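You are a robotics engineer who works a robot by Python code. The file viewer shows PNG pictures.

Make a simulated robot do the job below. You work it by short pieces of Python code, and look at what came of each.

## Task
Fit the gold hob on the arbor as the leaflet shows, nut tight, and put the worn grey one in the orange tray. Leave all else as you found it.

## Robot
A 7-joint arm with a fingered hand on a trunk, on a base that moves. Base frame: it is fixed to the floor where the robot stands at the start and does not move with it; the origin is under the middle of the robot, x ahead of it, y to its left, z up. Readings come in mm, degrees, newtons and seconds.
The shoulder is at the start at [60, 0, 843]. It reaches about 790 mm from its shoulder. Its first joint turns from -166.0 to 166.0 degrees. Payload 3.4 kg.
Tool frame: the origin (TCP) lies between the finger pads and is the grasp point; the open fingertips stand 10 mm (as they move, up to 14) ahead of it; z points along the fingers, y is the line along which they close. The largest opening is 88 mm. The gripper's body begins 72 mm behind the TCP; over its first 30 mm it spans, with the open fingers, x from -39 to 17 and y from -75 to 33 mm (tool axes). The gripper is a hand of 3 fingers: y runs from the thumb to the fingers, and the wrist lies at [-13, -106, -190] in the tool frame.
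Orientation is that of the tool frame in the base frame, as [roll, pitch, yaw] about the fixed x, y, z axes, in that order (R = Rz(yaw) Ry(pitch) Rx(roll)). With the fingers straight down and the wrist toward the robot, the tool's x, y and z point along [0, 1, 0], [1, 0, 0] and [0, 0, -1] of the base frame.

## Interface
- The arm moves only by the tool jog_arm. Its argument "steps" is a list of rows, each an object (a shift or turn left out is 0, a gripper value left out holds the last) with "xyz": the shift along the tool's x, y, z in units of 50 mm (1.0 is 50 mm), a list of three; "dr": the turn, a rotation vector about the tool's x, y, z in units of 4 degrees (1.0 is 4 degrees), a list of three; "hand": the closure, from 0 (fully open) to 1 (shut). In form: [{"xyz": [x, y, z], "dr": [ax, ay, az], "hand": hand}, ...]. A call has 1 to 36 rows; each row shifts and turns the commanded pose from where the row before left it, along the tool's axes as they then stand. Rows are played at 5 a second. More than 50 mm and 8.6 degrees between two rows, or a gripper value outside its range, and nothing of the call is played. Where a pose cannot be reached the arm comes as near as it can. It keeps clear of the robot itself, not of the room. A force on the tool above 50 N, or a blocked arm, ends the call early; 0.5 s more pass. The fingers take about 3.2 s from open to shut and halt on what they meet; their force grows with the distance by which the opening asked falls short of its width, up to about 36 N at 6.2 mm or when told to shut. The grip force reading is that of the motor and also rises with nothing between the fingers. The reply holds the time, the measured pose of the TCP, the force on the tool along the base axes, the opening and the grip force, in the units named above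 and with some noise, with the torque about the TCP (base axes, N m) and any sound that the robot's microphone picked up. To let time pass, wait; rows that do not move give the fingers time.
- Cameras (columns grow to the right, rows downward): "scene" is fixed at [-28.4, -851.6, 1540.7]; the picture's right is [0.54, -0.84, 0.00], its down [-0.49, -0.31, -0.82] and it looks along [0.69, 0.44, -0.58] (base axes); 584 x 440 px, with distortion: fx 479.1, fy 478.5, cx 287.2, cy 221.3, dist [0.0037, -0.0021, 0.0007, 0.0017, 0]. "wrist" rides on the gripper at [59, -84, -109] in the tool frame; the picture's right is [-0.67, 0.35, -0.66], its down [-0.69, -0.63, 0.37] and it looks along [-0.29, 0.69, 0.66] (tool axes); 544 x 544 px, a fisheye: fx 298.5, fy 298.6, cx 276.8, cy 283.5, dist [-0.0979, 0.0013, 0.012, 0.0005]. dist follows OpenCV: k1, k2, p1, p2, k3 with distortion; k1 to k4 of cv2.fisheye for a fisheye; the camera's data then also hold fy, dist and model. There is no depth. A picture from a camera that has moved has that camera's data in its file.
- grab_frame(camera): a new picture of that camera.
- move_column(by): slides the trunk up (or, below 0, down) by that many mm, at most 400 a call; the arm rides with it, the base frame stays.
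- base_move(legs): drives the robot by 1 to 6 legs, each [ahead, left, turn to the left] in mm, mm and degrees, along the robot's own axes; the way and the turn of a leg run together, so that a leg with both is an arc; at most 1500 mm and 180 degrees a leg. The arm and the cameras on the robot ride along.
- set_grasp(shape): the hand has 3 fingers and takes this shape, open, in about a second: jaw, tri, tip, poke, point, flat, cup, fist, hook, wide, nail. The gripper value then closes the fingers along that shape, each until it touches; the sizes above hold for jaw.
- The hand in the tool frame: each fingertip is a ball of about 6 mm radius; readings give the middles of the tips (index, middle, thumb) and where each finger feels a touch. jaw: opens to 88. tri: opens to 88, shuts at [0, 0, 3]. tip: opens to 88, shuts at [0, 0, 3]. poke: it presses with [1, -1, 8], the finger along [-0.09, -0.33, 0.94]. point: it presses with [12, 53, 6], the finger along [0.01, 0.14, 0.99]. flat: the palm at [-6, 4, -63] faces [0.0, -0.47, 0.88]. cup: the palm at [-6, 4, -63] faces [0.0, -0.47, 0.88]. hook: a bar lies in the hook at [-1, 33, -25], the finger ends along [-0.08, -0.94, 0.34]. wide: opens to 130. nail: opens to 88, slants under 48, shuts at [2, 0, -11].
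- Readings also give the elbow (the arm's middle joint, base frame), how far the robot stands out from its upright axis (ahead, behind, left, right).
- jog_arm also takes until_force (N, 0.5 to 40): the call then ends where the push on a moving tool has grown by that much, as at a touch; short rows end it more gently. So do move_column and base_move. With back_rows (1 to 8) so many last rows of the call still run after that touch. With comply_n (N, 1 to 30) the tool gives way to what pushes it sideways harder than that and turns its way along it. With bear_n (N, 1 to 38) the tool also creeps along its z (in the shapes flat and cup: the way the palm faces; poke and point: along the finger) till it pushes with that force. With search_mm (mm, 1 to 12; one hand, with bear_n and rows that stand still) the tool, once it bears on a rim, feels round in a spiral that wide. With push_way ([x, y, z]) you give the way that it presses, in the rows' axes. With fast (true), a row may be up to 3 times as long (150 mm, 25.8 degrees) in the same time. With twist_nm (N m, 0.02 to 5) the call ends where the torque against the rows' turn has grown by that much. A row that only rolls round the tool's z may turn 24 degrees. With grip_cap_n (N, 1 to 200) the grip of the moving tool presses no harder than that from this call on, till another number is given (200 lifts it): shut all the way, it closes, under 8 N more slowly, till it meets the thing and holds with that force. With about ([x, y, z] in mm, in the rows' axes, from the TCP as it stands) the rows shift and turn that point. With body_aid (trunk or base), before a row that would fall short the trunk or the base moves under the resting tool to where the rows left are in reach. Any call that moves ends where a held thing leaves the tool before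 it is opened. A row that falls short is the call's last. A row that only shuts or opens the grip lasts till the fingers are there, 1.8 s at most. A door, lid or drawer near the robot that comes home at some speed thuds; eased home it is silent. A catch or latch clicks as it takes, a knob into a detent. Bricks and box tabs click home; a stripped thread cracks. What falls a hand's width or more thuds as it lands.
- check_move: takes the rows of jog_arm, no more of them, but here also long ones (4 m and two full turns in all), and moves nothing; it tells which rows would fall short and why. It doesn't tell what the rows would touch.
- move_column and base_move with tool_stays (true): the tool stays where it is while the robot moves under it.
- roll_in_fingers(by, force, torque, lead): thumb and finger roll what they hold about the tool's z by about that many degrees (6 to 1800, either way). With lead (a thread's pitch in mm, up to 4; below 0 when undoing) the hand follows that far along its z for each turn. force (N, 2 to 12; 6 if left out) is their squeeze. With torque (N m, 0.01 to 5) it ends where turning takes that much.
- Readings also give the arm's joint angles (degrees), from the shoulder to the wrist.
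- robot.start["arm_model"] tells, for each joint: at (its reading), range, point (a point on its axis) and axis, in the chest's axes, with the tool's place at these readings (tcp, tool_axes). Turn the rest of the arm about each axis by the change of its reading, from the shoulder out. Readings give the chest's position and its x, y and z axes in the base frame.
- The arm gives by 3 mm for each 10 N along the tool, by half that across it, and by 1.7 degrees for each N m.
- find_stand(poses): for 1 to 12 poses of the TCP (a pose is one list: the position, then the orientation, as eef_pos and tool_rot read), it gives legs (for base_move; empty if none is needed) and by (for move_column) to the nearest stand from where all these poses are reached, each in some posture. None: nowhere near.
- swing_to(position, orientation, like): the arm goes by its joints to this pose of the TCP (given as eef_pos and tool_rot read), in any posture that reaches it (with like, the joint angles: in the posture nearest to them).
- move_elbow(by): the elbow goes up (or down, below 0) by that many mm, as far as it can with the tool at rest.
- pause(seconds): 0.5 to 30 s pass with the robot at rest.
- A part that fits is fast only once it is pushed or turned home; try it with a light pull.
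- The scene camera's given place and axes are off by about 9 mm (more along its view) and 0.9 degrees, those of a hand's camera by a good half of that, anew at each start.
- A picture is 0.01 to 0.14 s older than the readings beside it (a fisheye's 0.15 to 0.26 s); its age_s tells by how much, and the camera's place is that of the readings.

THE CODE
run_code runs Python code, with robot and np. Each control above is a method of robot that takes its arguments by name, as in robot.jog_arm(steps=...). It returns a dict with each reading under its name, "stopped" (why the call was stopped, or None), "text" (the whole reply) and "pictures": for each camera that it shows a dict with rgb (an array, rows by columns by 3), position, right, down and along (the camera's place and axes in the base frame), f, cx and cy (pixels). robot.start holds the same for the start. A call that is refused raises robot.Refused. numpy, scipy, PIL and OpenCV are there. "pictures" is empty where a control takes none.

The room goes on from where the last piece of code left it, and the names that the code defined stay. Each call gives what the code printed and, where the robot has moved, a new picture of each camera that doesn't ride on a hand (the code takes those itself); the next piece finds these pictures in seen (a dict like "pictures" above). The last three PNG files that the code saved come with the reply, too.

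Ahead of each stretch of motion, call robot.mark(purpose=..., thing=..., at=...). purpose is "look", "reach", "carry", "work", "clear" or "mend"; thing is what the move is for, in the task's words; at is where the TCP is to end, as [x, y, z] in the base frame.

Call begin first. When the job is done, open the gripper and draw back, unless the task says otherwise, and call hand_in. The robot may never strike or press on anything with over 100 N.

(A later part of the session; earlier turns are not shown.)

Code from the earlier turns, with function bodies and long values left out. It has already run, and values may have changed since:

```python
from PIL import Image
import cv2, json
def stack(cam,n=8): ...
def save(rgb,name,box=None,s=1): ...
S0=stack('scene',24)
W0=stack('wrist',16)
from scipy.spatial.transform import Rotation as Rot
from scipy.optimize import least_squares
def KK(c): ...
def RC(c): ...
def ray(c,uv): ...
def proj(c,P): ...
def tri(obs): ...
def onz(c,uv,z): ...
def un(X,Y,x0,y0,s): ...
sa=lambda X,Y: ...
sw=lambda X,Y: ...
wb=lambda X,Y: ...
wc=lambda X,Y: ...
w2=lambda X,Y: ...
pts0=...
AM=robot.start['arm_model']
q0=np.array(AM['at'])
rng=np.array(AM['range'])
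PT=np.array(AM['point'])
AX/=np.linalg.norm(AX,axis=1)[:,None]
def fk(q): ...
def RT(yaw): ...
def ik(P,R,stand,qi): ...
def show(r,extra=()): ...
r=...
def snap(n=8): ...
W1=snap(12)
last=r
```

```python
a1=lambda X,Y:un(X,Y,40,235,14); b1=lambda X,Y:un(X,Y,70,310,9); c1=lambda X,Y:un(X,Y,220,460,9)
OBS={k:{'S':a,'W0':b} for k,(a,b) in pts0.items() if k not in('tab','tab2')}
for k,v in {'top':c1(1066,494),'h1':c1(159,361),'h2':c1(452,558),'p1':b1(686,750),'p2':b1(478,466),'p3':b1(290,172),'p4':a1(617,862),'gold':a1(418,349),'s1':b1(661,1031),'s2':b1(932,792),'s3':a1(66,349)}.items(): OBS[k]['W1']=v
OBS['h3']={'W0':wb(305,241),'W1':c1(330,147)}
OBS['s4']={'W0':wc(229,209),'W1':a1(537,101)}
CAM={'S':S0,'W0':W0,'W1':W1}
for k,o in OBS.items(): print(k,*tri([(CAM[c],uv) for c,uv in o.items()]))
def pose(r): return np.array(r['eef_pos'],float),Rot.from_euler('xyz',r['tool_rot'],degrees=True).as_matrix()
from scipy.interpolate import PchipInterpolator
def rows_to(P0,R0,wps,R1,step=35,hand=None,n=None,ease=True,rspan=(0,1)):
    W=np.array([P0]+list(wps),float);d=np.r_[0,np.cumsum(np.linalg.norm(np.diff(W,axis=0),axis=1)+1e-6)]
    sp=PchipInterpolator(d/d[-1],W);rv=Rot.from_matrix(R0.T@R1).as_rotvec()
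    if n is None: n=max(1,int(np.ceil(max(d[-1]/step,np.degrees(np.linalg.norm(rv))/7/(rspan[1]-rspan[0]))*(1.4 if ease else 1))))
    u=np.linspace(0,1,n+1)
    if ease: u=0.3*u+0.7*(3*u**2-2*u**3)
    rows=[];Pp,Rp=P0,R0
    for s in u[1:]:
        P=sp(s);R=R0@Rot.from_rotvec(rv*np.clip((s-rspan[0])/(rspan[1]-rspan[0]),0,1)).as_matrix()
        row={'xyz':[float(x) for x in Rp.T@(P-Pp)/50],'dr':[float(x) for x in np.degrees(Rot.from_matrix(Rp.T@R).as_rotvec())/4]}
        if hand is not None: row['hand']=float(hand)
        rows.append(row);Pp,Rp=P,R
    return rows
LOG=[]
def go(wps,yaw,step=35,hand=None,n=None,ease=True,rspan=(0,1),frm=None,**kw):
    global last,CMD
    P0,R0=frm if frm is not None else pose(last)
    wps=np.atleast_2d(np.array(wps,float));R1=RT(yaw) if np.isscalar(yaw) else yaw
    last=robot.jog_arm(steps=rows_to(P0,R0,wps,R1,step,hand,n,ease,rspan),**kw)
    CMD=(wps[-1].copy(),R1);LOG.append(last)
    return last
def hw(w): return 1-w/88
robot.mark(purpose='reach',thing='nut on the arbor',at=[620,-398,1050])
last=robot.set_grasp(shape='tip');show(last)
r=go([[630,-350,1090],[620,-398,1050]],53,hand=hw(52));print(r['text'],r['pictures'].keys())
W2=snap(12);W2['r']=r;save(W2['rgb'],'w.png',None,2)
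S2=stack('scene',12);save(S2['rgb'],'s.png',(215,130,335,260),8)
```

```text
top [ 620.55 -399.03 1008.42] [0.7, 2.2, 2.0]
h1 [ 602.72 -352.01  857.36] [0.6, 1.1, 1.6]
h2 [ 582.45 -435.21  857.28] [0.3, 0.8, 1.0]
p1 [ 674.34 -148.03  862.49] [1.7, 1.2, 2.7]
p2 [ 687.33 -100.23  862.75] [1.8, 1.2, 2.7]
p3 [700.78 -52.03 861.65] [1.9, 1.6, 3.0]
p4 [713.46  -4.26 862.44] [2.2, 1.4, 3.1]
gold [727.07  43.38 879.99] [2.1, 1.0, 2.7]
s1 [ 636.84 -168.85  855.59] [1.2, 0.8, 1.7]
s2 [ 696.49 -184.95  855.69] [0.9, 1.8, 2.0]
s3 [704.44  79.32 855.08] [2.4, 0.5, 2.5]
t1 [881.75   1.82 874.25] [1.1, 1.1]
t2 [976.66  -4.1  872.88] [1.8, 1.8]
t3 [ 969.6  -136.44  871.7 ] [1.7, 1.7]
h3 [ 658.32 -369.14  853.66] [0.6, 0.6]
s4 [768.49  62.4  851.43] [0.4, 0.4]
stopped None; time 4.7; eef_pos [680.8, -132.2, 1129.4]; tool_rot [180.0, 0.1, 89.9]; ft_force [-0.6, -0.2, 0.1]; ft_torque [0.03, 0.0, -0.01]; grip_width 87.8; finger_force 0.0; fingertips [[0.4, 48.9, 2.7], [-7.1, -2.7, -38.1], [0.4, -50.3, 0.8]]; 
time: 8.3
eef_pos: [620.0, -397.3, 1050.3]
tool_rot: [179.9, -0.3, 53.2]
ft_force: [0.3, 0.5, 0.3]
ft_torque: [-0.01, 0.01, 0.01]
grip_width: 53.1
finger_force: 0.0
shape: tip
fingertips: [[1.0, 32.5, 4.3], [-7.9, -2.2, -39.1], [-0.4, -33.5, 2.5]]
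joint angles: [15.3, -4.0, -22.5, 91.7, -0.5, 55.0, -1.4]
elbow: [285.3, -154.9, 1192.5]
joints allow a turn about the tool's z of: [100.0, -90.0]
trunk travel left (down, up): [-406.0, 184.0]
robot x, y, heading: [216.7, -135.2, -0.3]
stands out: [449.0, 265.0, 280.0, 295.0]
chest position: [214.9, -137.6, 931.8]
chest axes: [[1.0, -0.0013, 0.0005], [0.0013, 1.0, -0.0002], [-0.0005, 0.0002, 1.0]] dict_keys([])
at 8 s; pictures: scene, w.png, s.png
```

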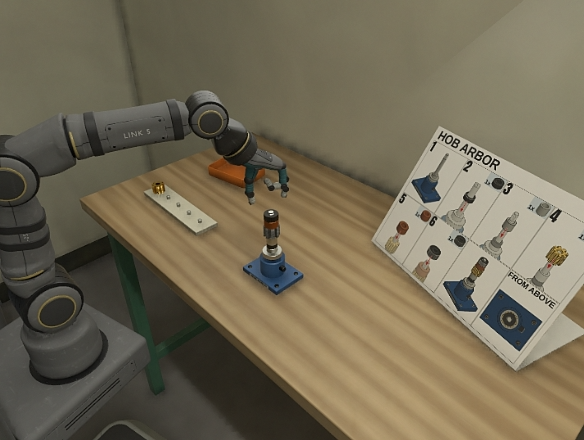

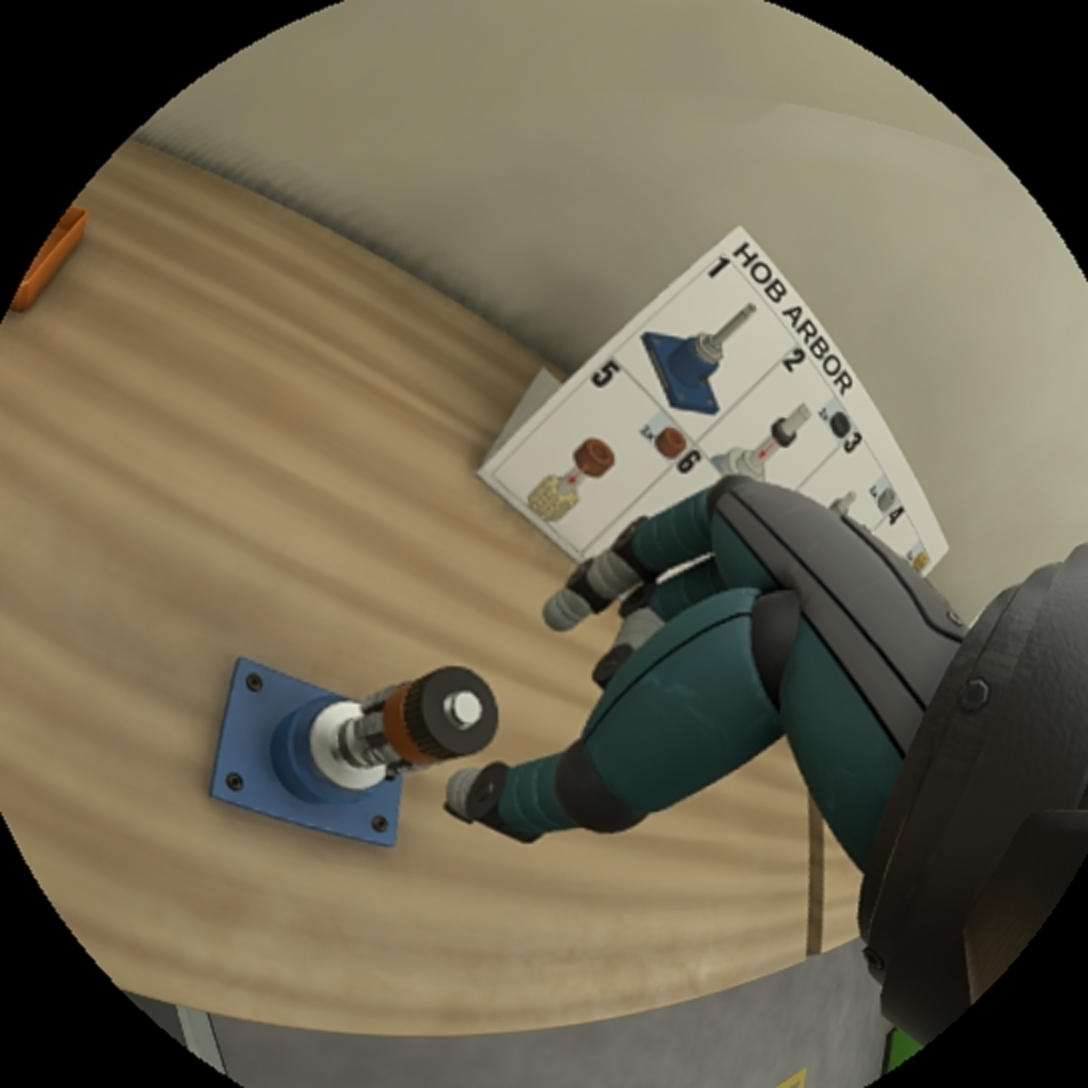

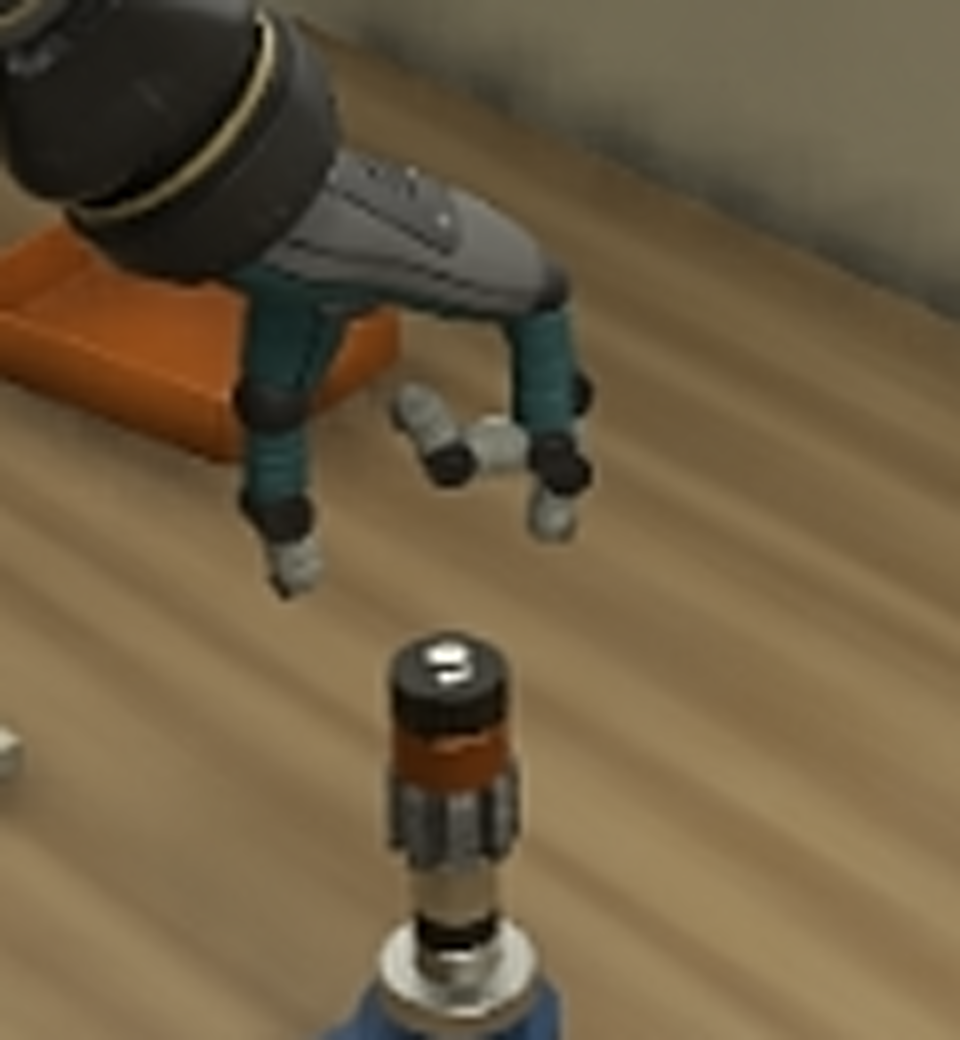

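```python
save(W2['rgb'],'a.png',(100,320,260,430),7)
save(W2['rgb']*1.4,'b.png',(190,280,320,425),8)
save(W2['rgb'],'c.png',(230,105,480,290),4)
print(proj(W2,pose(r)[0]+np.array(r['fingertips'])@pose(r)[1].T))
print(proj(S2,pose(r)[0]+np.array(r['fingertips'])@pose(r)[1].T))
for W,rr in ((W0,robot.start),(W2,r)):
    P,R=pose(rr);print(R.T@(W['position']-P),(R.T@RC(W)).T.round(4).tolist())
```

```text
[[287.24 298.66]
 [344.57 333.38]
 [243.37 396.79]]
[[284.94 191.99]
 [269.24 178.17]
 [253.02 197.97]]
[  58.7  -82.9 -108.7] [[-0.6684, 0.3492, -0.6568], [-0.687, -0.6283, 0.365], [-0.2852, 0.6952, 0.6598]]
[  59.84  -82.5  -107.63] [[-0.6688, 0.3488, -0.6566], [-0.686, -0.63, 0.3641], [-0.2866, 0.6939, 0.6606]]
at 8 s; pictures: a.png, b.png, c.png
```

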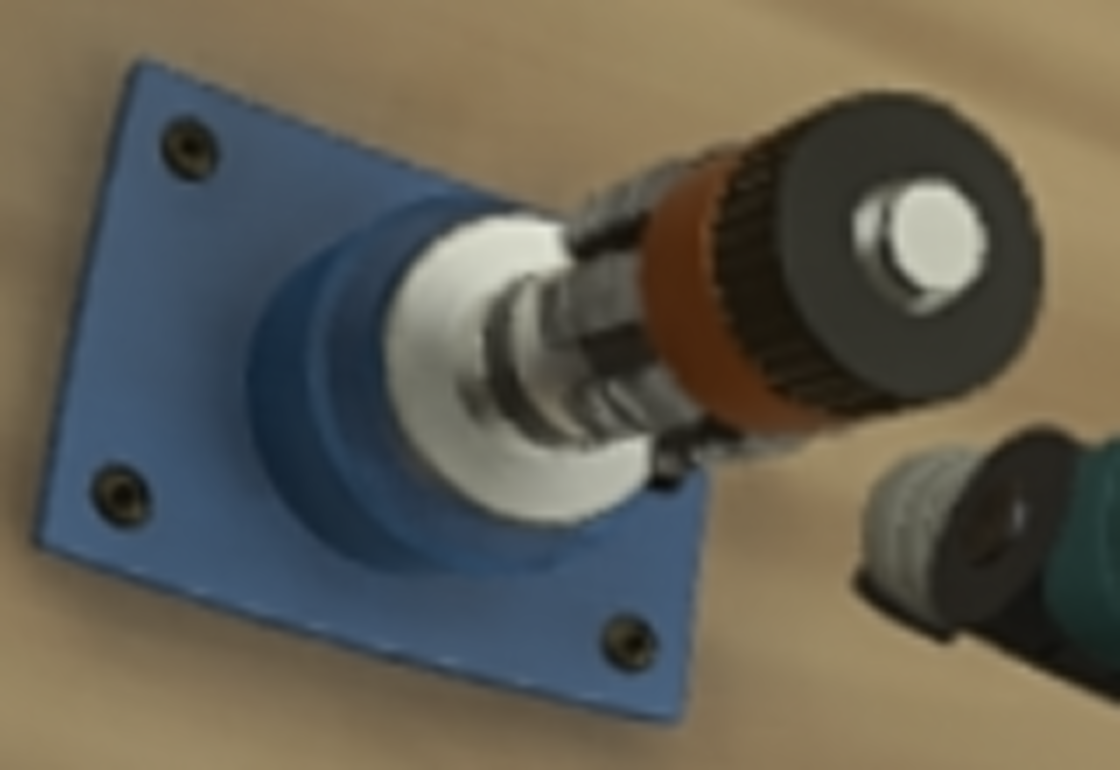

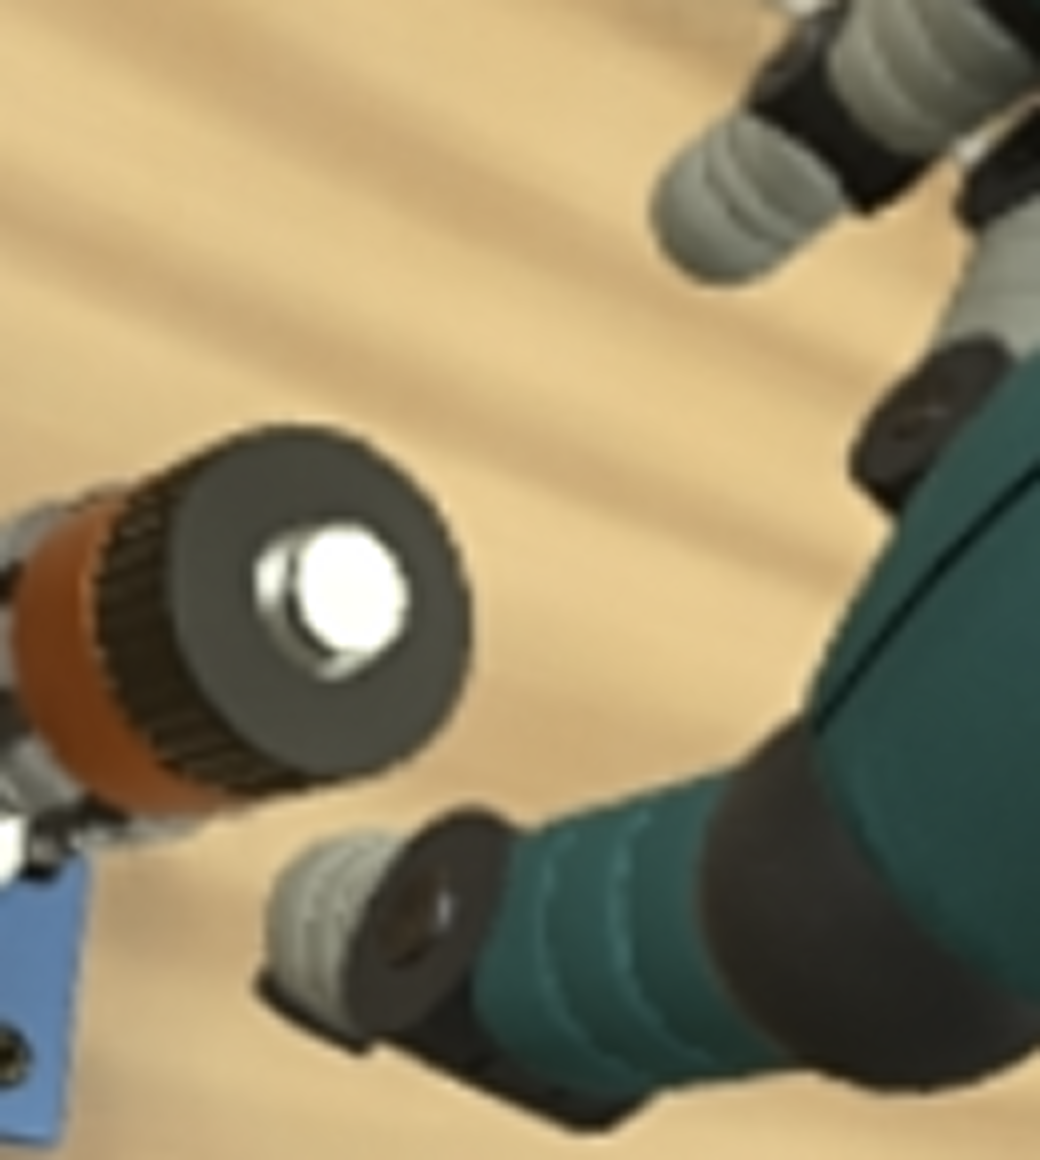

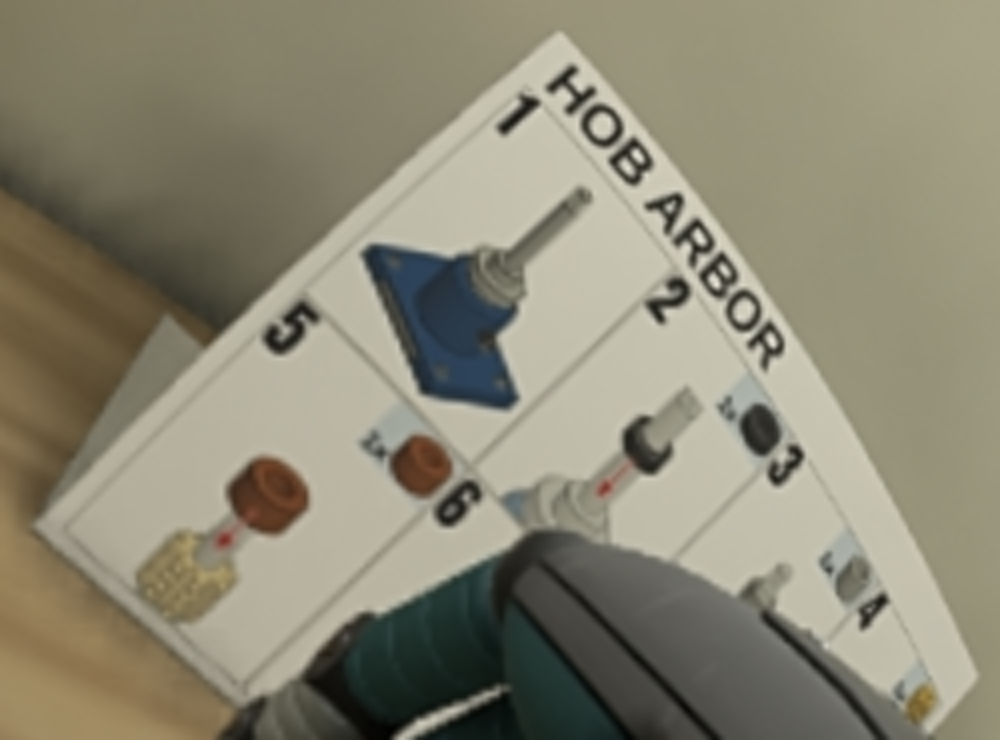

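```python
a2=lambda X,Y:un(X,Y,100,320,7); b2=lambda X,Y:un(X,Y,190,280,8); c2=lambda X,Y:un(X,Y,230,105,4); s2=lambda X,Y:un(X,Y,215,130,8); sl=lambda X,Y:un(X,Y,364,115,4)
for k,v in {'top':a2(937,234),'h1':a2(122,494),'h2':a2(630,642),'h3':a2(190,148)}.items(): OBS[k]['W2']=v
OBS['l1']={'S':sl(301,43),'W2':c2(560,30)}
OBS['l2']={'S':sl(29,501),'W2':c2(33,526),'W1':w2(683,854)}
CAM['W2']=W2
HE_t=np.array([59,-83.6,-108.8]);HE_R=pose(robot.start)[1].T@RC(W0)
def toolpose(W):
    R=RC(W)@HE_R.T;return W['position']-R@HE_t,R
print(toolpose(W0)[0],toolpose(W1)[0],toolpose(W2)[0])
def mk(c,P,R):
    q=dict(c);q['position']=P;q['right'],q['down'],q['along']=R.T;return q
rv=lambda v:Rot.from_rotvec(np.radians(v)).as_matrix()
def wcam(W,x,d=np.zeros(6)):
    P,R=toolpose(W);P=P+d[:3];R=rv(d[3:])@R
    return mk(W,P+R@(HE_t+x[:3]),R@rv(x[3:6])@HE_R)
def tcam(x,W=None): return mk(W0 if W is None else W,HE_t+x[:3],rv(x[3:6])@HE_R)
def scam(x,S=None): return mk(S0 if S is None else S,S0['position']+x[6:9],rv(x[9:12])@RC(S0))
TW=[([1.0,32.5,4.3],b2(722,214),2.5),([-.4,-33.5,2.5],b2(365,925),5)]
P,R=toolpose(W2)
TS=[(P+R@np.array(f),uv,1.0) for f,uv in zip(r['fingertips'],[s2(552,519),s2(412,403),s2(297,566)])]
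PSIG={'W0':(2.5,.2)}
EXTRA=[]
def BA(verbose=True):
    keys=list(OBS);ws=[c for c in CAM if c!='S']
    X0=np.r_[np.zeros(12+6*len(ws)),np.concatenate([tri([(CAM[c],uv) for c,uv in OBS[k].items()])[0] for k in keys])]
    def f(x):
        cams={'S':scam(x)};res=[x[:3]/3.5,x[3:6]/.4,x[6:9]/7,x[9:12]/.6]
        for i,w in enumerate(ws):
            d=x[12+6*i:18+6*i];cams[w]=wcam(CAM[w],x,d);s=PSIG.get(w,(.5,.1));res+=[d[:3]/[s[0],s[0],.5],d[3:]/[.1,.1,s[1]]]
        Pts=dict(zip(keys,x[12+6*len(ws):].reshape(-1,3)))
        for c in cams:
            ks=[k for k in keys if c in OBS[k]]
            if ks: res.append(((proj(cams[c],[Pts[k] for k in ks])-[OBS[k][c] for k in ks])/.35).ravel())
        for p,uv,s in TW: res.append((proj(tcam(x),p)[0]-uv)/s)
        for p,uv,s in TS: res.append((proj(cams['S'],p)[0]-uv)/s)
        for g in (('p1','p2','p3','p4'),('s1','s2','s3','s4'),('h1','h2','h3'),('t1','t2','t3')):
            z=np.array([Pts[k][2] for k in g]);res.append((z-z.mean())/.3)
        res.append(((Pts['h2']+Pts['h3'])/2-Pts['top'])[:2]/.4)
        for e in EXTRA: res.append(np.atleast_1d(e(x,Pts)))
        return np.concatenate(res)
    s=least_squares(f,X0,loss='soft_l1',f_scale=2);x=s.x;sd=np.sqrt(np.diag(np.linalg.inv(s.jac.T@s.jac)))
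    Pts=dict(zip(keys,x[12+6*len(ws):].reshape(-1,3)))
    if verbose:
        print('cost',s.cost,len(s.fun)-len(x));print('he',x[:6],sd[:6]);print('sc',x[6:12]);print(dict(zip(ws,x[12:12+6*len(ws)].reshape(-1,6))))
        for k,e in zip(keys,sd[12+6*len(ws):].reshape(-1,3)): print(k,Pts[k],e)
    return x,Pts
X,PTS=BA()
```

```text
[ 465.3    7.2 1130. ] [ 680.32 -132.75 1129.79] [ 621.1  -397.28 1049.05]
cost 15.789632852903772 76
he [ 1.38 -1.03 -6.2  -0.48  0.06 -0.22] [1.07 1.17 1.39 0.15 0.12 0.19]
sc [ 3.99 -4.43 -0.91  0.26 -0.09 -0.03]
{'W0': array([-0.83, -0.93,  0.14, -0.  ,  0.01, -0.03]), 'W1': array([ 0.21,  0.03, -0.4 ,  0.  , -0.02,  0.  ]), 'W2': array([-0.22,  0.12,  0.3 , -0.01, -0.02,  0.01])}
top [ 624.1  -402.24 1012.31] [1.21 1.09 1.37]
h1 [ 607.25 -353.88  860.5 ] [1.23 1.08 1.7 ]
h2 [ 586.84 -437.31  860.49] [1.26 1.14 1.71]
p1 [ 679.58 -148.49  865.28] [1.44 1.28 1.83]
p2 [ 692.82 -100.07  865.3 ] [1.51 1.36 1.83]
p3 [705.96 -51.4  865.17] [1.6  1.48 1.84]
p4 [719.21  -2.97 865.25] [1.71 1.63 1.85]
gold [732.51  45.18 883.26] [1.88 1.8  2.12]
s1 [ 641.25 -169.22  859.02] [1.36 1.21 1.83]
s2 [ 701.53 -185.45  858.99] [1.49 1.29 1.83]
s3 [709.43  81.25 859.  ] [1.83 1.88 1.86]
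t1 [892.18   3.3  876.43] [2.57 2.1  2.27]
t2 [987.15  -2.56 876.37] [3.04 2.35 2.28]
t3 [ 978.16 -136.58  876.33] [2.85 2.11 2.27]
h3 [ 661.58 -367.19  860.57] [1.33 1.16 1.71]
s4 [770.83  64.75 859.08] [2.   1.96 1.85]
l1 [ 973.3  -609.55 1113.47] [2.99 2.35 1.78]
l2 [ 844.54 -534.87  853.28] [2.23 1.91 2.21]
at 8 s; pictures: none, as the robot has not moved
```

```python
def circ(c,r,n=72,R=np.eye(3)):
    a=np.linspace(0,2*np.pi,n);return np.array(c)+np.c_[r*np.cos(a),r*np.sin(a),0*a]@R.T
def overlay(c,curves,name,box,s,gain=1,pts=()):
    a=np.clip(c['rgb']*gain,0,255).astype(np.float32)[box[1]:box[3],box[0]:box[2]]
    a=np.clip(cv2.resize(a,None,fx=s,fy=s,interpolation=cv2.INTER_CUBIC),0,255).astype(np.uint8).copy()
    cols=[(255,0,0),(0,255,0),(0,255,255),(255,0,255),(255,255,0),(80,120,255)]
    for i,cu in enumerate(curves):
        for u in (proj(c,cu)-box[:2]+.5)*s-.5: cv2.circle(a,(int(round(u[0])),int(round(u[1]))),1,cols[i%6],-1)
    for p in pts:
        u=(proj(c,p)[0]-box[:2]+.5)*s-.5;cv2.drawMarker(a,(int(u[0]),int(u[1])),(255,0,0),cv2.MARKER_CROSS,12,1)
    Image.fromarray(a).save(name)
def fitcirc(c,uvs,z):
    P=np.array([onz(c,u,z) for u in uvs])[:,:2]
    s=least_squares(lambda x:np.linalg.norm(P-x[:2],axis=1)-x[2],np.r_[P.mean(0),10]);return s.x,s.fun.std()
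C2=wcam(W2,X)
nt=[b2(*p) for p in [(295,426),(380,450),(445,520),(472,620),(440,722),(345,778),(250,750),(190,675),(170,580),(205,470)]]
for z in (1004,1006,1008): print(z,fitcirc(C2,nt,z))
A=PTS['top'][:2]
cs=[circ([*A,1012.3],4.6),circ([*A,1006.3],14),circ([*A,992.3],14),circ([*A,973],14.5),circ([*A,973],17),circ([*A,948],17),circ([*A,924],11),circ([*A,916],11)]
overlay(C2,cs,'a.png',(150,320,260,410),9,1.4)
overlay(scam(X),cs,'b.png',(250,203,295,263),16,1.4)
overlay(wcam(W1,X),cs,'c.png',(275,485,350,535),14,1.4)
```

```text
1004 (array([ 624.91, -405.09,   14.92]), np.float64(0.2624809544861694))
1006 (array([ 624.47, -403.77,   14.74]), np.float64(0.25920622986619346))
1008 (array([ 624.02, -402.44,   14.55]), np.float64(0.25593150524628294))
at 8 s; pictures: a.png, b.png, c.png
```

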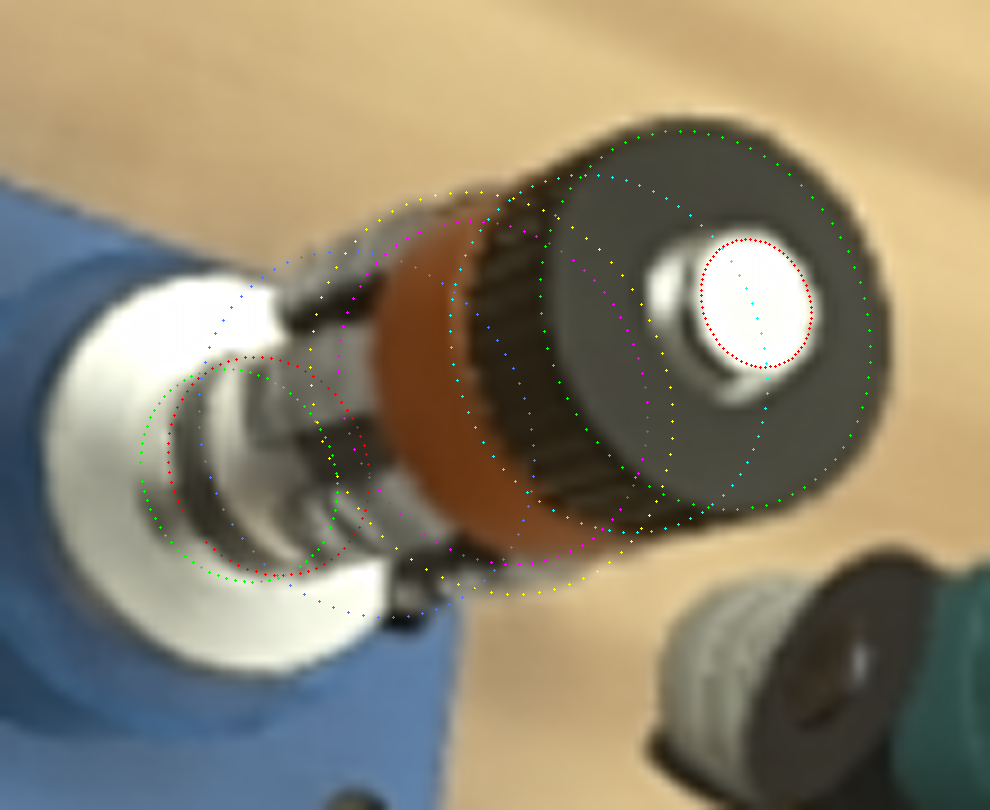

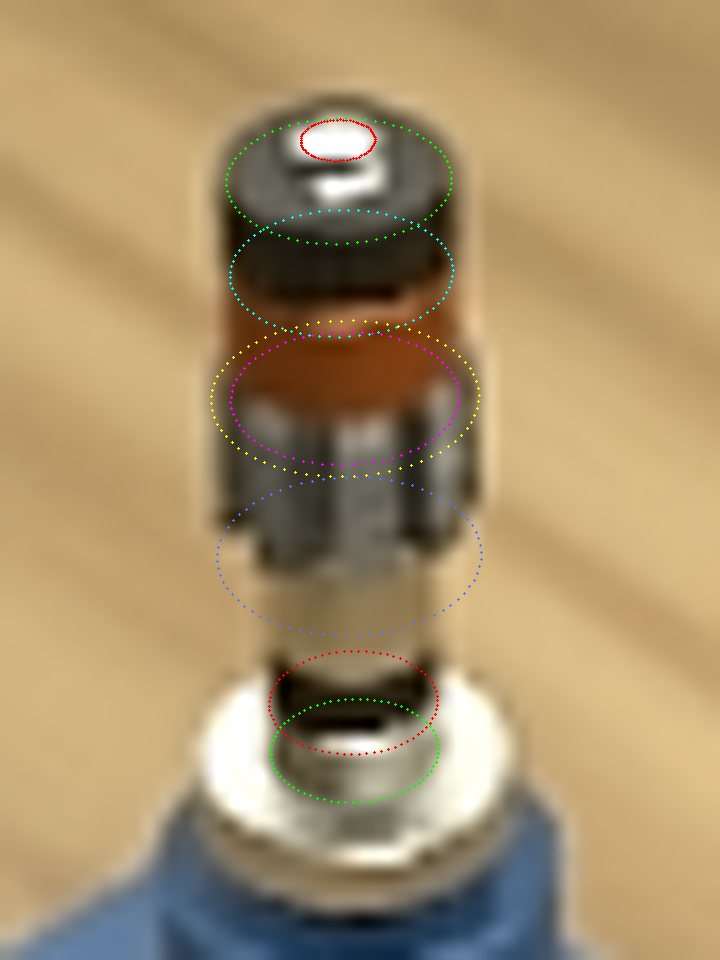

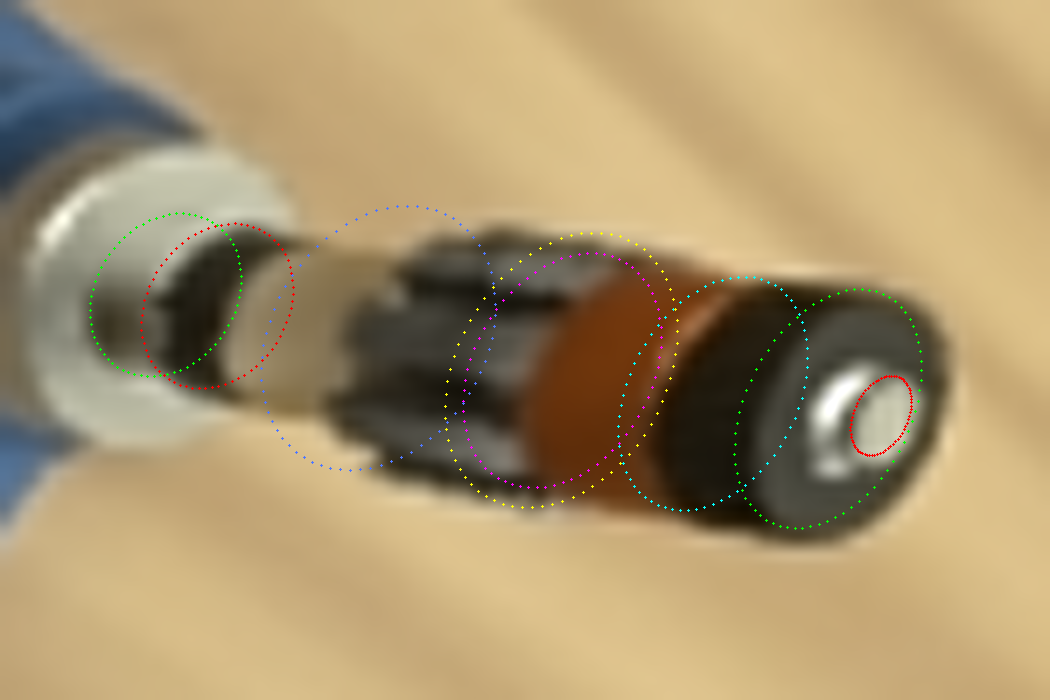

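```python
robot.mark(purpose='reach',thing='nut on the arbor',at=[624,-402,1007])
r=go([[624.1,-402.2,1007]],53,hand=hw(40),step=15,frm=toolpose(W2));show(r)
W3=snap(10);W3['r']=r;print(toolpose(W3)[0],Rot.from_matrix(toolpose(W3)[1]).as_euler('xyz',degrees=True))
S3=stack('scene',12)
def tips(W):
    P,R=toolpose(W);return P+np.array(W['r']['fingertips'])@R.T
cs=[circ([*A,1012.3],4.6),circ([*A,1009],15),circ([*A,997],15)]
overlay(wcam(W3,X),cs,'a.png',(90,270,330,440),5,1.3,pts=list(tips(W3))+[PTS[k] for k in('h1','h2','h3')])
overlay(scam(X,S3),cs,'b.png',(240,175,305,245),14,1.3,pts=tips(W3))
```

```text
stopped None; time 9.6; eef_pos [624.0, -403.8, 1008.4]; tool_rot [-179.9, 0.2, 53.2]; ft_force [0.4, -0.4, 0.0]; ft_torque [0.01, 0.02, 0.01]; grip_width 38.4; finger_force 0.2; fingertips [[0.4, 25.6, 2.5], [-6.8, -3.3, -40.3], [-0.3, -27.2, 3.4]]; 
[ 622.61 -402.84 1008.57] [-179.9     0.11   53.08]
at 10 s; pictures: scene, a.png, b.png
```

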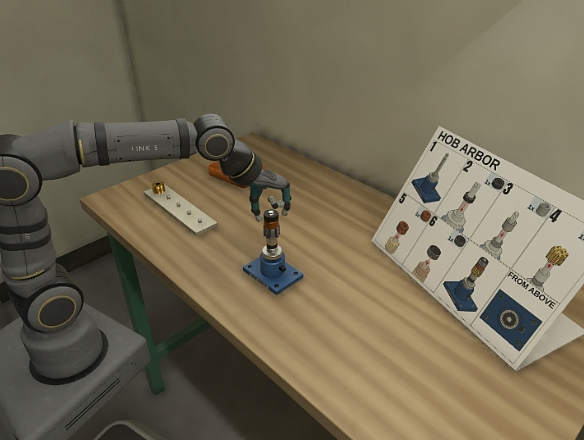

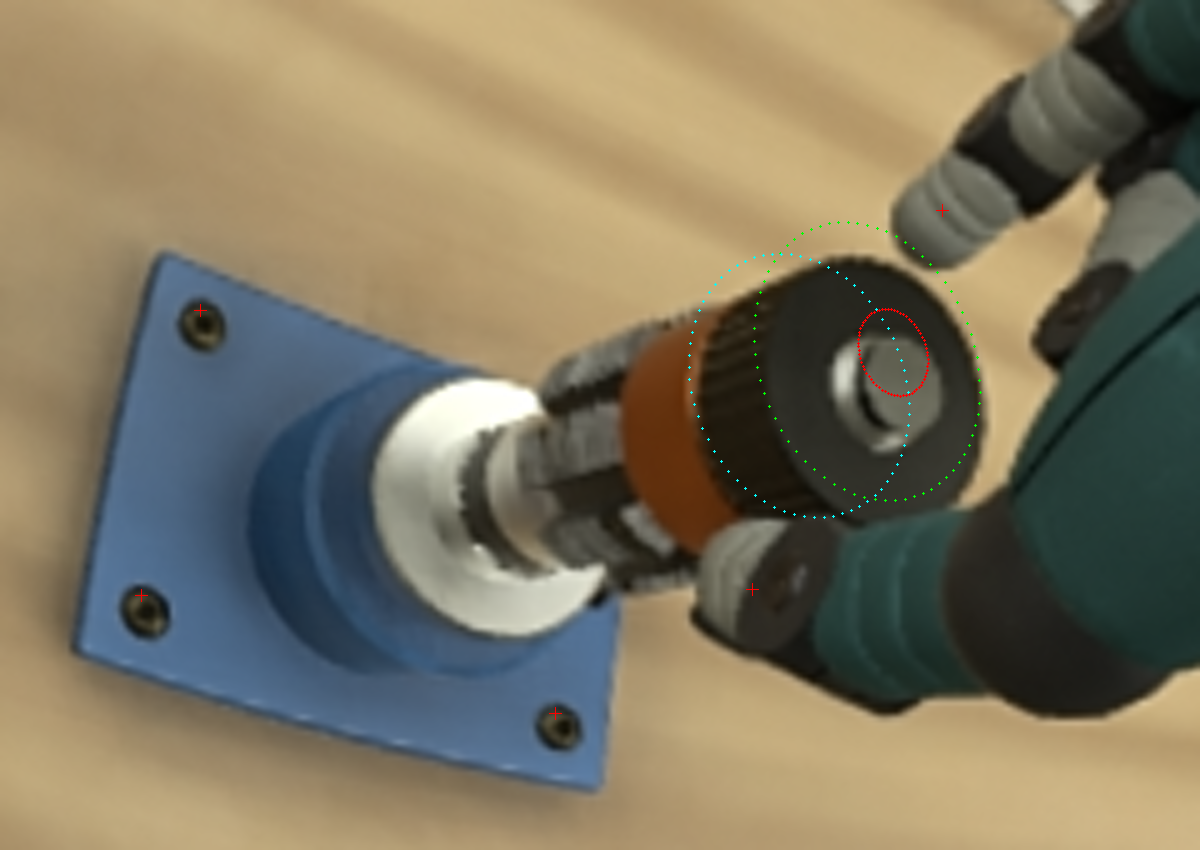

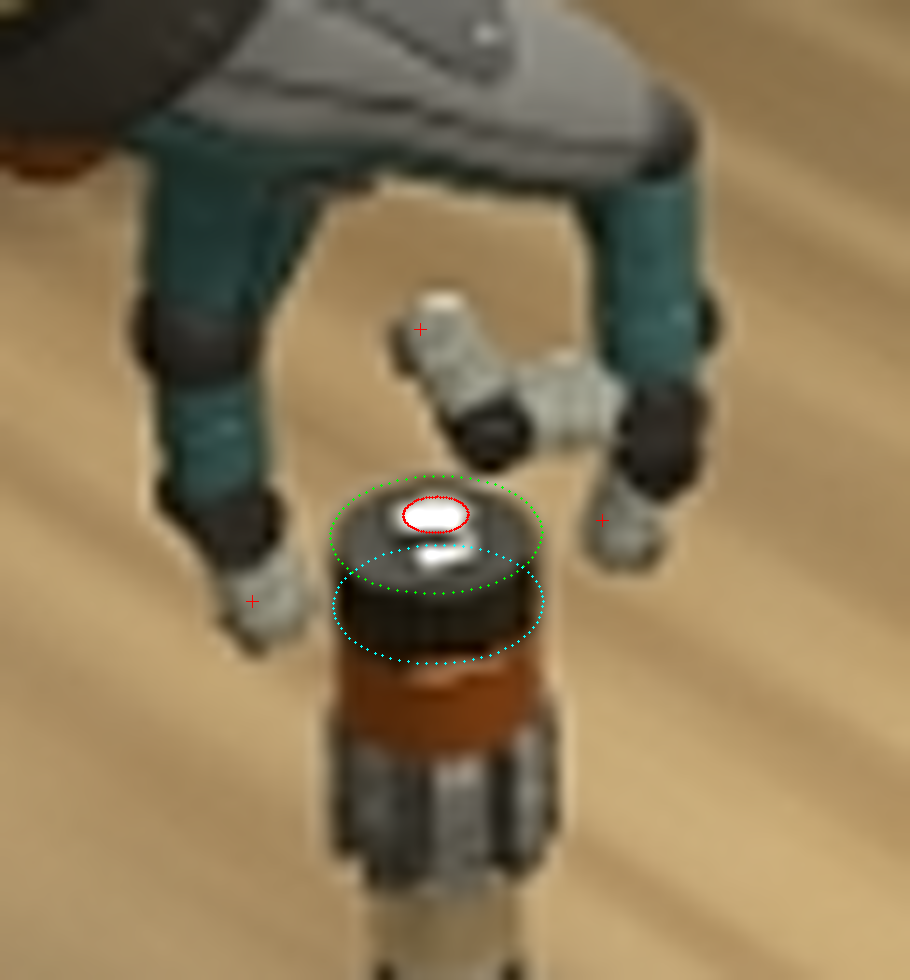

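```python
import time
for i in range(4):
    f=robot.grab_frame(camera='wrist')['pictures']['wrist'];print(toolpose(f)[0],f['age_s']);time.sleep(.3)
W3b=snap(10);W3b['r']=r;print(toolpose(W3b)[0],W3b['psd'])
S3=stack('scene',12)
overlay(wcam(W3b,X),cs,'a.png',(90,270,330,440),5,1.3,pts=list(tips(W3b))+[PTS[k] for k in('h1','h2','h3')])
overlay(scam(X,S3),cs,'b.png',(240,175,305,245),14,1.3,pts=tips(W3b))
print(r['text'])
```

```text
[ 622.61 -402.84 1008.57] 0.162
[ 622.61 -402.84 1008.57] 0.162
[ 622.61 -402.84 1008.57] 0.162
[ 622.61 -402.84 1008.57] 0.162
[ 622.61 -402.84 1008.57] [0. 0. 0.]
time: 9.6
eef_pos: [624.0, -403.8, 1008.4]
tool_rot: [-179.9, 0.2, 53.2]
ft_force: [0.4, -0.4, 0.0]
ft_torque: [0.01, 0.02, 0.01]
grip_width: 38.4
finger_force: 0.2
shape: tip
fingertips: [[0.4, 25.6, 2.5], [-6.8, -3.3, -40.3], [-0.3, -27.2, 3.4]]
joint angles: [15.6, -3.3, -22.8, 98.5, -0.3, 47.7, -2.0]
elbow: [289.2, -156.4, 1193.5]
joints allow a turn about the tool's z of: [110.0, -100.0]
trunk travel left (down, up): [-406.0, 184.0]
robot x, y, heading: [216.7, -135.2, -0.3]
stands out: [449.0, 265.0, 280.0, 300.0]
chest position: [214.8, -137.6, 931.8]
chest axes: [[1.0, -0.0013, 0.0006], [0.0013, 1.0, -0.0002], [-0.0006, 0.0002, 1.0]]
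at 10 s; pictures: a.png, b.png
```

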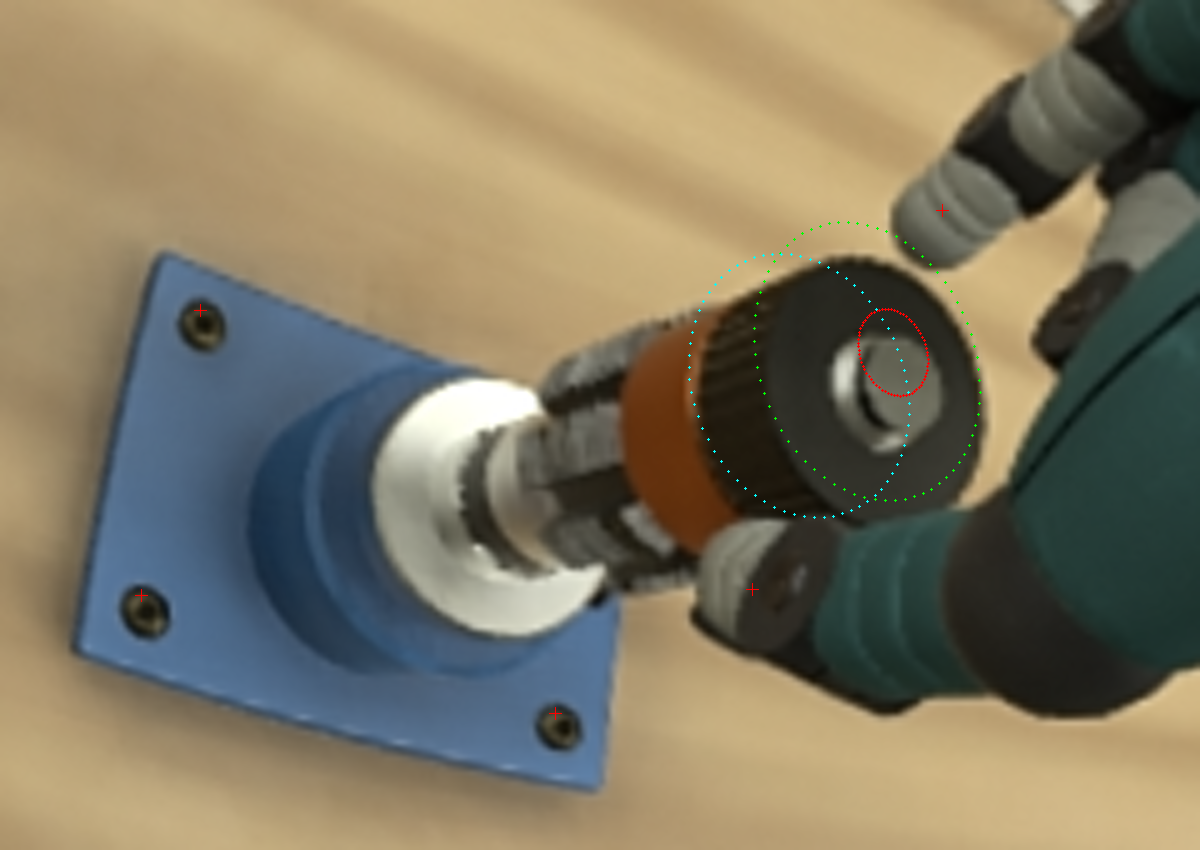

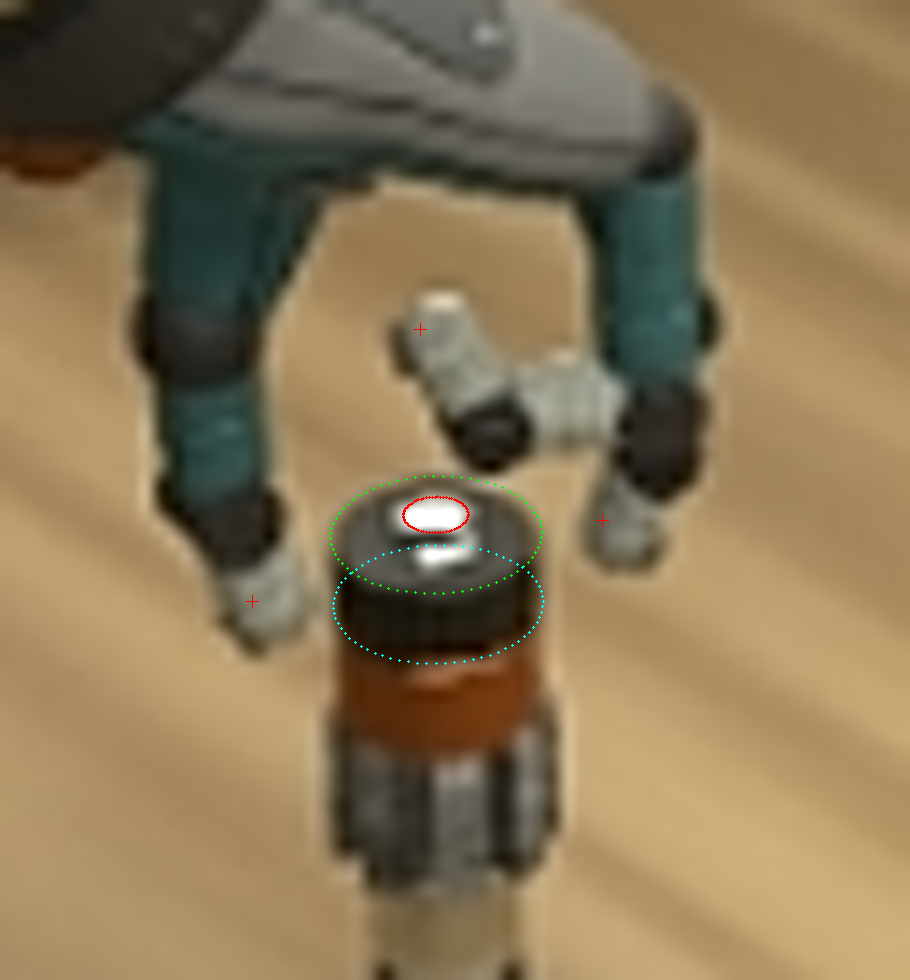

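```python
def avgpose(W):
    P,R=toolpose(W)
    if 'r' in W:
        P2,R2=pose(W['r']);P=(P+P2)/2;R=R@Rot.from_rotvec(Rot.from_matrix(R.T@R2).as_rotvec()/2).as_matrix()
    return P,R
def tp(W,d):
    P,R=avgpose(W);return P+d[:3],rv(d[3:])@R
def wcam(W,x,d=np.zeros(6)):
    P,R=tp(W,d);return mk(W,P+R@(HE_t+x[:3]),R@rv(x[3:6])@HE_R)
a3=lambda X,Y:un(X,Y,90,270,5); s3=lambda X,Y:un(X,Y,240,175,14)
for k,v in {'top':a3(903,380),'h1':a3(145,611),'h2':a3(559,726),'h3':a3(202,325)}.items(): OBS[k]['W3']=v
CAM['W3']=W3;W0['r']=robot.start
TS=[('W2',f,uv,.7) for f,uv in zip(W2['r']['fingertips'],[s2(552,519),s2(412,403),s2(297,566)])]+[('W3',f,uv,.7) for f,uv in zip(W3['r']['fingertips'],[s3(623,532),s3(436,328),s3(268,600)])]
TW=TW[:2]+[(W3['r']['fingertips'][0],a3(938,222),2.5),(W3['r']['fingertips'][2],a3(757,578),5)]
def BA(verbose=True):
    global DD
    keys=list(OBS);ws=[c for c in CAM if c!='S']
    X0=np.r_[np.zeros(12+6*len(ws)),np.concatenate([tri([(CAM[c],uv) for c,uv in OBS[k].items()])[0] for k in keys])]
    def f(x):
        cams={'S':scam(x)};res=[x[:3]/3.5,x[3:6]/.4,x[6:9]/7,x[9:12]/.6];T={}
        for i,w in enumerate(ws):
            d=x[12+6*i:18+6*i];cams[w]=wcam(CAM[w],x,d);T[w]=tp(CAM[w],d);s=PSIG.get(w,(.8,.15));res+=[d[:3]/[s[0],s[0],.8],d[3:]/[.15,.15,s[1]]]
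        Pts=dict(zip(keys,x[12+6*len(ws):].reshape(-1,3)))
        for c in cams:
            ks=[k for k in keys if c in OBS[k]]
            if ks: res.append(((proj(cams[c],[Pts[k] for k in ks])-[OBS[k][c] for k in ks])/.3).ravel())
        for p,uv,s in TW: res.append((proj(tcam(x),p)[0]-uv)/s)
        for w,p,uv,s in TS: res.append((proj(cams['S'],T[w][0]+T[w][1]@p)[0]-uv)/s)
        for g in (('p1','p2','p3','p4'),('s1','s2','s3','s4'),('h1','h2','h3'),('t1','t2','t3')):
            z=np.array([Pts[k][2] for k in g]);res.append((z-z.mean())/.3)
        res.append(((Pts['h2']+Pts['h3'])/2-Pts['top'])[:2]/.4)
        for e in EXTRA: res.append(np.atleast_1d(e(x,Pts,T)))
        return np.concatenate(res)
    s=least_squares(f,X0,loss='soft_l1',f_scale=2);x=s.x;sd=np.sqrt(np.diag(np.linalg.inv(s.jac.T@s.jac)))
    Pts=dict(zip(keys,x[12+6*len(ws):].reshape(-1,3)));DD=dict(zip(ws,x[12:12+6*len(ws)].reshape(-1,6)))
    if verbose:
        print('cost',s.cost,len(s.fun)-len(x));print('he',x[:6],sd[:6]);print('sc',x[6:12]);print(DD)
        for k,e in zip(keys,sd[12+6*len(ws):].reshape(-1,3)): print(k,Pts[k],e)
    return x,Pts
X,PTS=BA()
P,R=tp(W3,DD['W3']);print(P,R.T@(PTS['top']-P))
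for p,uv,s in TW: print(proj(tcam(X),p)[0]-uv)
```

```text
cost 21.234301063562306 94
he [ 2.55 -1.41 -7.51 -0.4  -0.01 -0.09] [0.89 0.86 1.   0.15 0.12 0.2 ]
sc [ 2.8  -2.77 -0.31  0.23 -0.12 -0.06]
{'W0': array([-0.33, -0.98,  0.26,  0.02,  0.01, -0.02]), 'W1': array([ 0.2 ,  0.03, -0.65, -0.03, -0.01,  0.01]), 'W2': array([-1.17, -0.13,  0.47, -0.03, -0.03,  0.01]), 'W3': array([ 0.84,  0.24, -0.1 ,  0.  , -0.01, -0.03])}
top [ 622.59 -401.81 1013.85] [0.99 0.89 1.02]
h1 [ 605.66 -353.4   862.06] [1.02 0.9  1.33]
h2 [ 585.21 -436.85  862.07] [1.08 0.97 1.33]
p1 [ 678.46 -148.14  866.51] [1.21 1.11 1.46]
p2 [691.76 -99.75 866.53] [1.3  1.2  1.47]
p3 [704.96 -51.13 866.36] [1.4  1.33 1.48]
p4 [718.24  -2.75 866.46] [1.52 1.47 1.49]
gold [731.64  45.36 884.38] [1.69 1.64 1.74]
s1 [ 640.12 -168.84  860.23] [1.16 1.07 1.46]
s2 [ 700.34 -185.14  860.2 ] [1.24 1.1  1.47]
s3 [708.59  81.4  860.19] [1.68 1.74 1.5 ]
t1 [890.72   3.26 877.82] [2.23 1.84 1.91]
t2 [985.48  -2.74 877.75] [2.65 2.05 1.93]
t3 [ 976.45 -136.61  877.7 ] [2.42 1.8  1.91]
h3 [ 659.99 -366.72  862.15] [1.08 0.94 1.34]
s4 [769.85  64.76 860.3 ] [1.82 1.77 1.5 ]
l1 [ 971.09 -608.9  1115.26] [2.62 2.01 1.58]
l2 [ 842.52 -534.48  855.25] [1.87 1.6  1.82]
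[ 624.15 -403.08 1008.38] [ 0.07 -2.02 -5.46]
[-0.47 -1.46]
[1.28 2.65]
[ 0.85 -1.47]
[-0.48  2.45]
at 10 s; pictures: none, as the robot has not moved
```

```python
robot.mark(purpose='work',thing='nut: unscrew it',at=[623,-402,1010])
r=robot.jog_arm(steps=[{'xyz':[0,-1.5/50,0.3/50]}]);show(r)
r=last=robot.roll_in_fingers(by=-360,force=10,lead=-2);print(r['text'])
def look(name,box=(90,270,330,440),s=5,sbox=(240,175,305,245),ss=14,gain=1.3):
    W=snap(8);W['r']=last;S=stack('scene',10);W['S']=S
    save(W['rgb']*gain,'a.png',box,s);save(S['rgb']*gain,'b.png',sbox,ss);V[name]=W
    P,R=toolpose(W);print(name,P,Rot.from_matrix(R).as_euler('xyz',degrees=True));return W
V={}
W4=look('W4')
```

```text
stopped None; time 10.1; eef_pos [622.2, -402.7, 1009.9]; tool_rot [-180.0, 0.2, 53.2]; ft_force [0.2, -0.2, 0.4]; ft_torque [0.0, 0.03, 0.0]; grip_width 39.3; finger_force 0.1; fingertips [[0.4, 25.6, 2.5], [-6.8, -3.3, -40.3], [-0.3, -27.2, 3.4]]; 
time: 46.4
eef_pos: [622.3, -401.3, 1009.5]
tool_rot: [-179.8, 0.1, 112.8]
ft_force: [0.8, 0.5, 0.2]
mean force: [0.72, 0.14, -0.39]
ft_torque: [-0.01, -0.04, 0.0]
grip_width: 34.2
finger_force: 0.1
shape: tip
fingertips: [[0.3, 24.2, 4.2], [-7.6, -2.4, -39.8], [-0.2, -24.2, 1.6]]
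joint angles: [26.8, 15.1, -30.2, 78.7, 44.0, 81.9, -82.4]
elbow: [354.9, -197.4, 1174.2]
trunk travel left (down, up): [-405.0, 185.0]
robot x, y, heading: [216.6, -135.2, -0.3]
stands out: [447.0, 265.0, 280.0, 369.0]
chest position: [214.9, -137.8, 931.8]
chest axes: [[1.0, -0.0013, 0.0004], [0.0013, 1.0, -0.0001], [-0.0004, 0.0001, 1.0]]
fingers rolled: -360.0
strokes: 4
W4 [ 623.39 -401.16 1009.69] [-179.84    0.12  112.66]
at 46 s; pictures: scene, a.png, b.png
```

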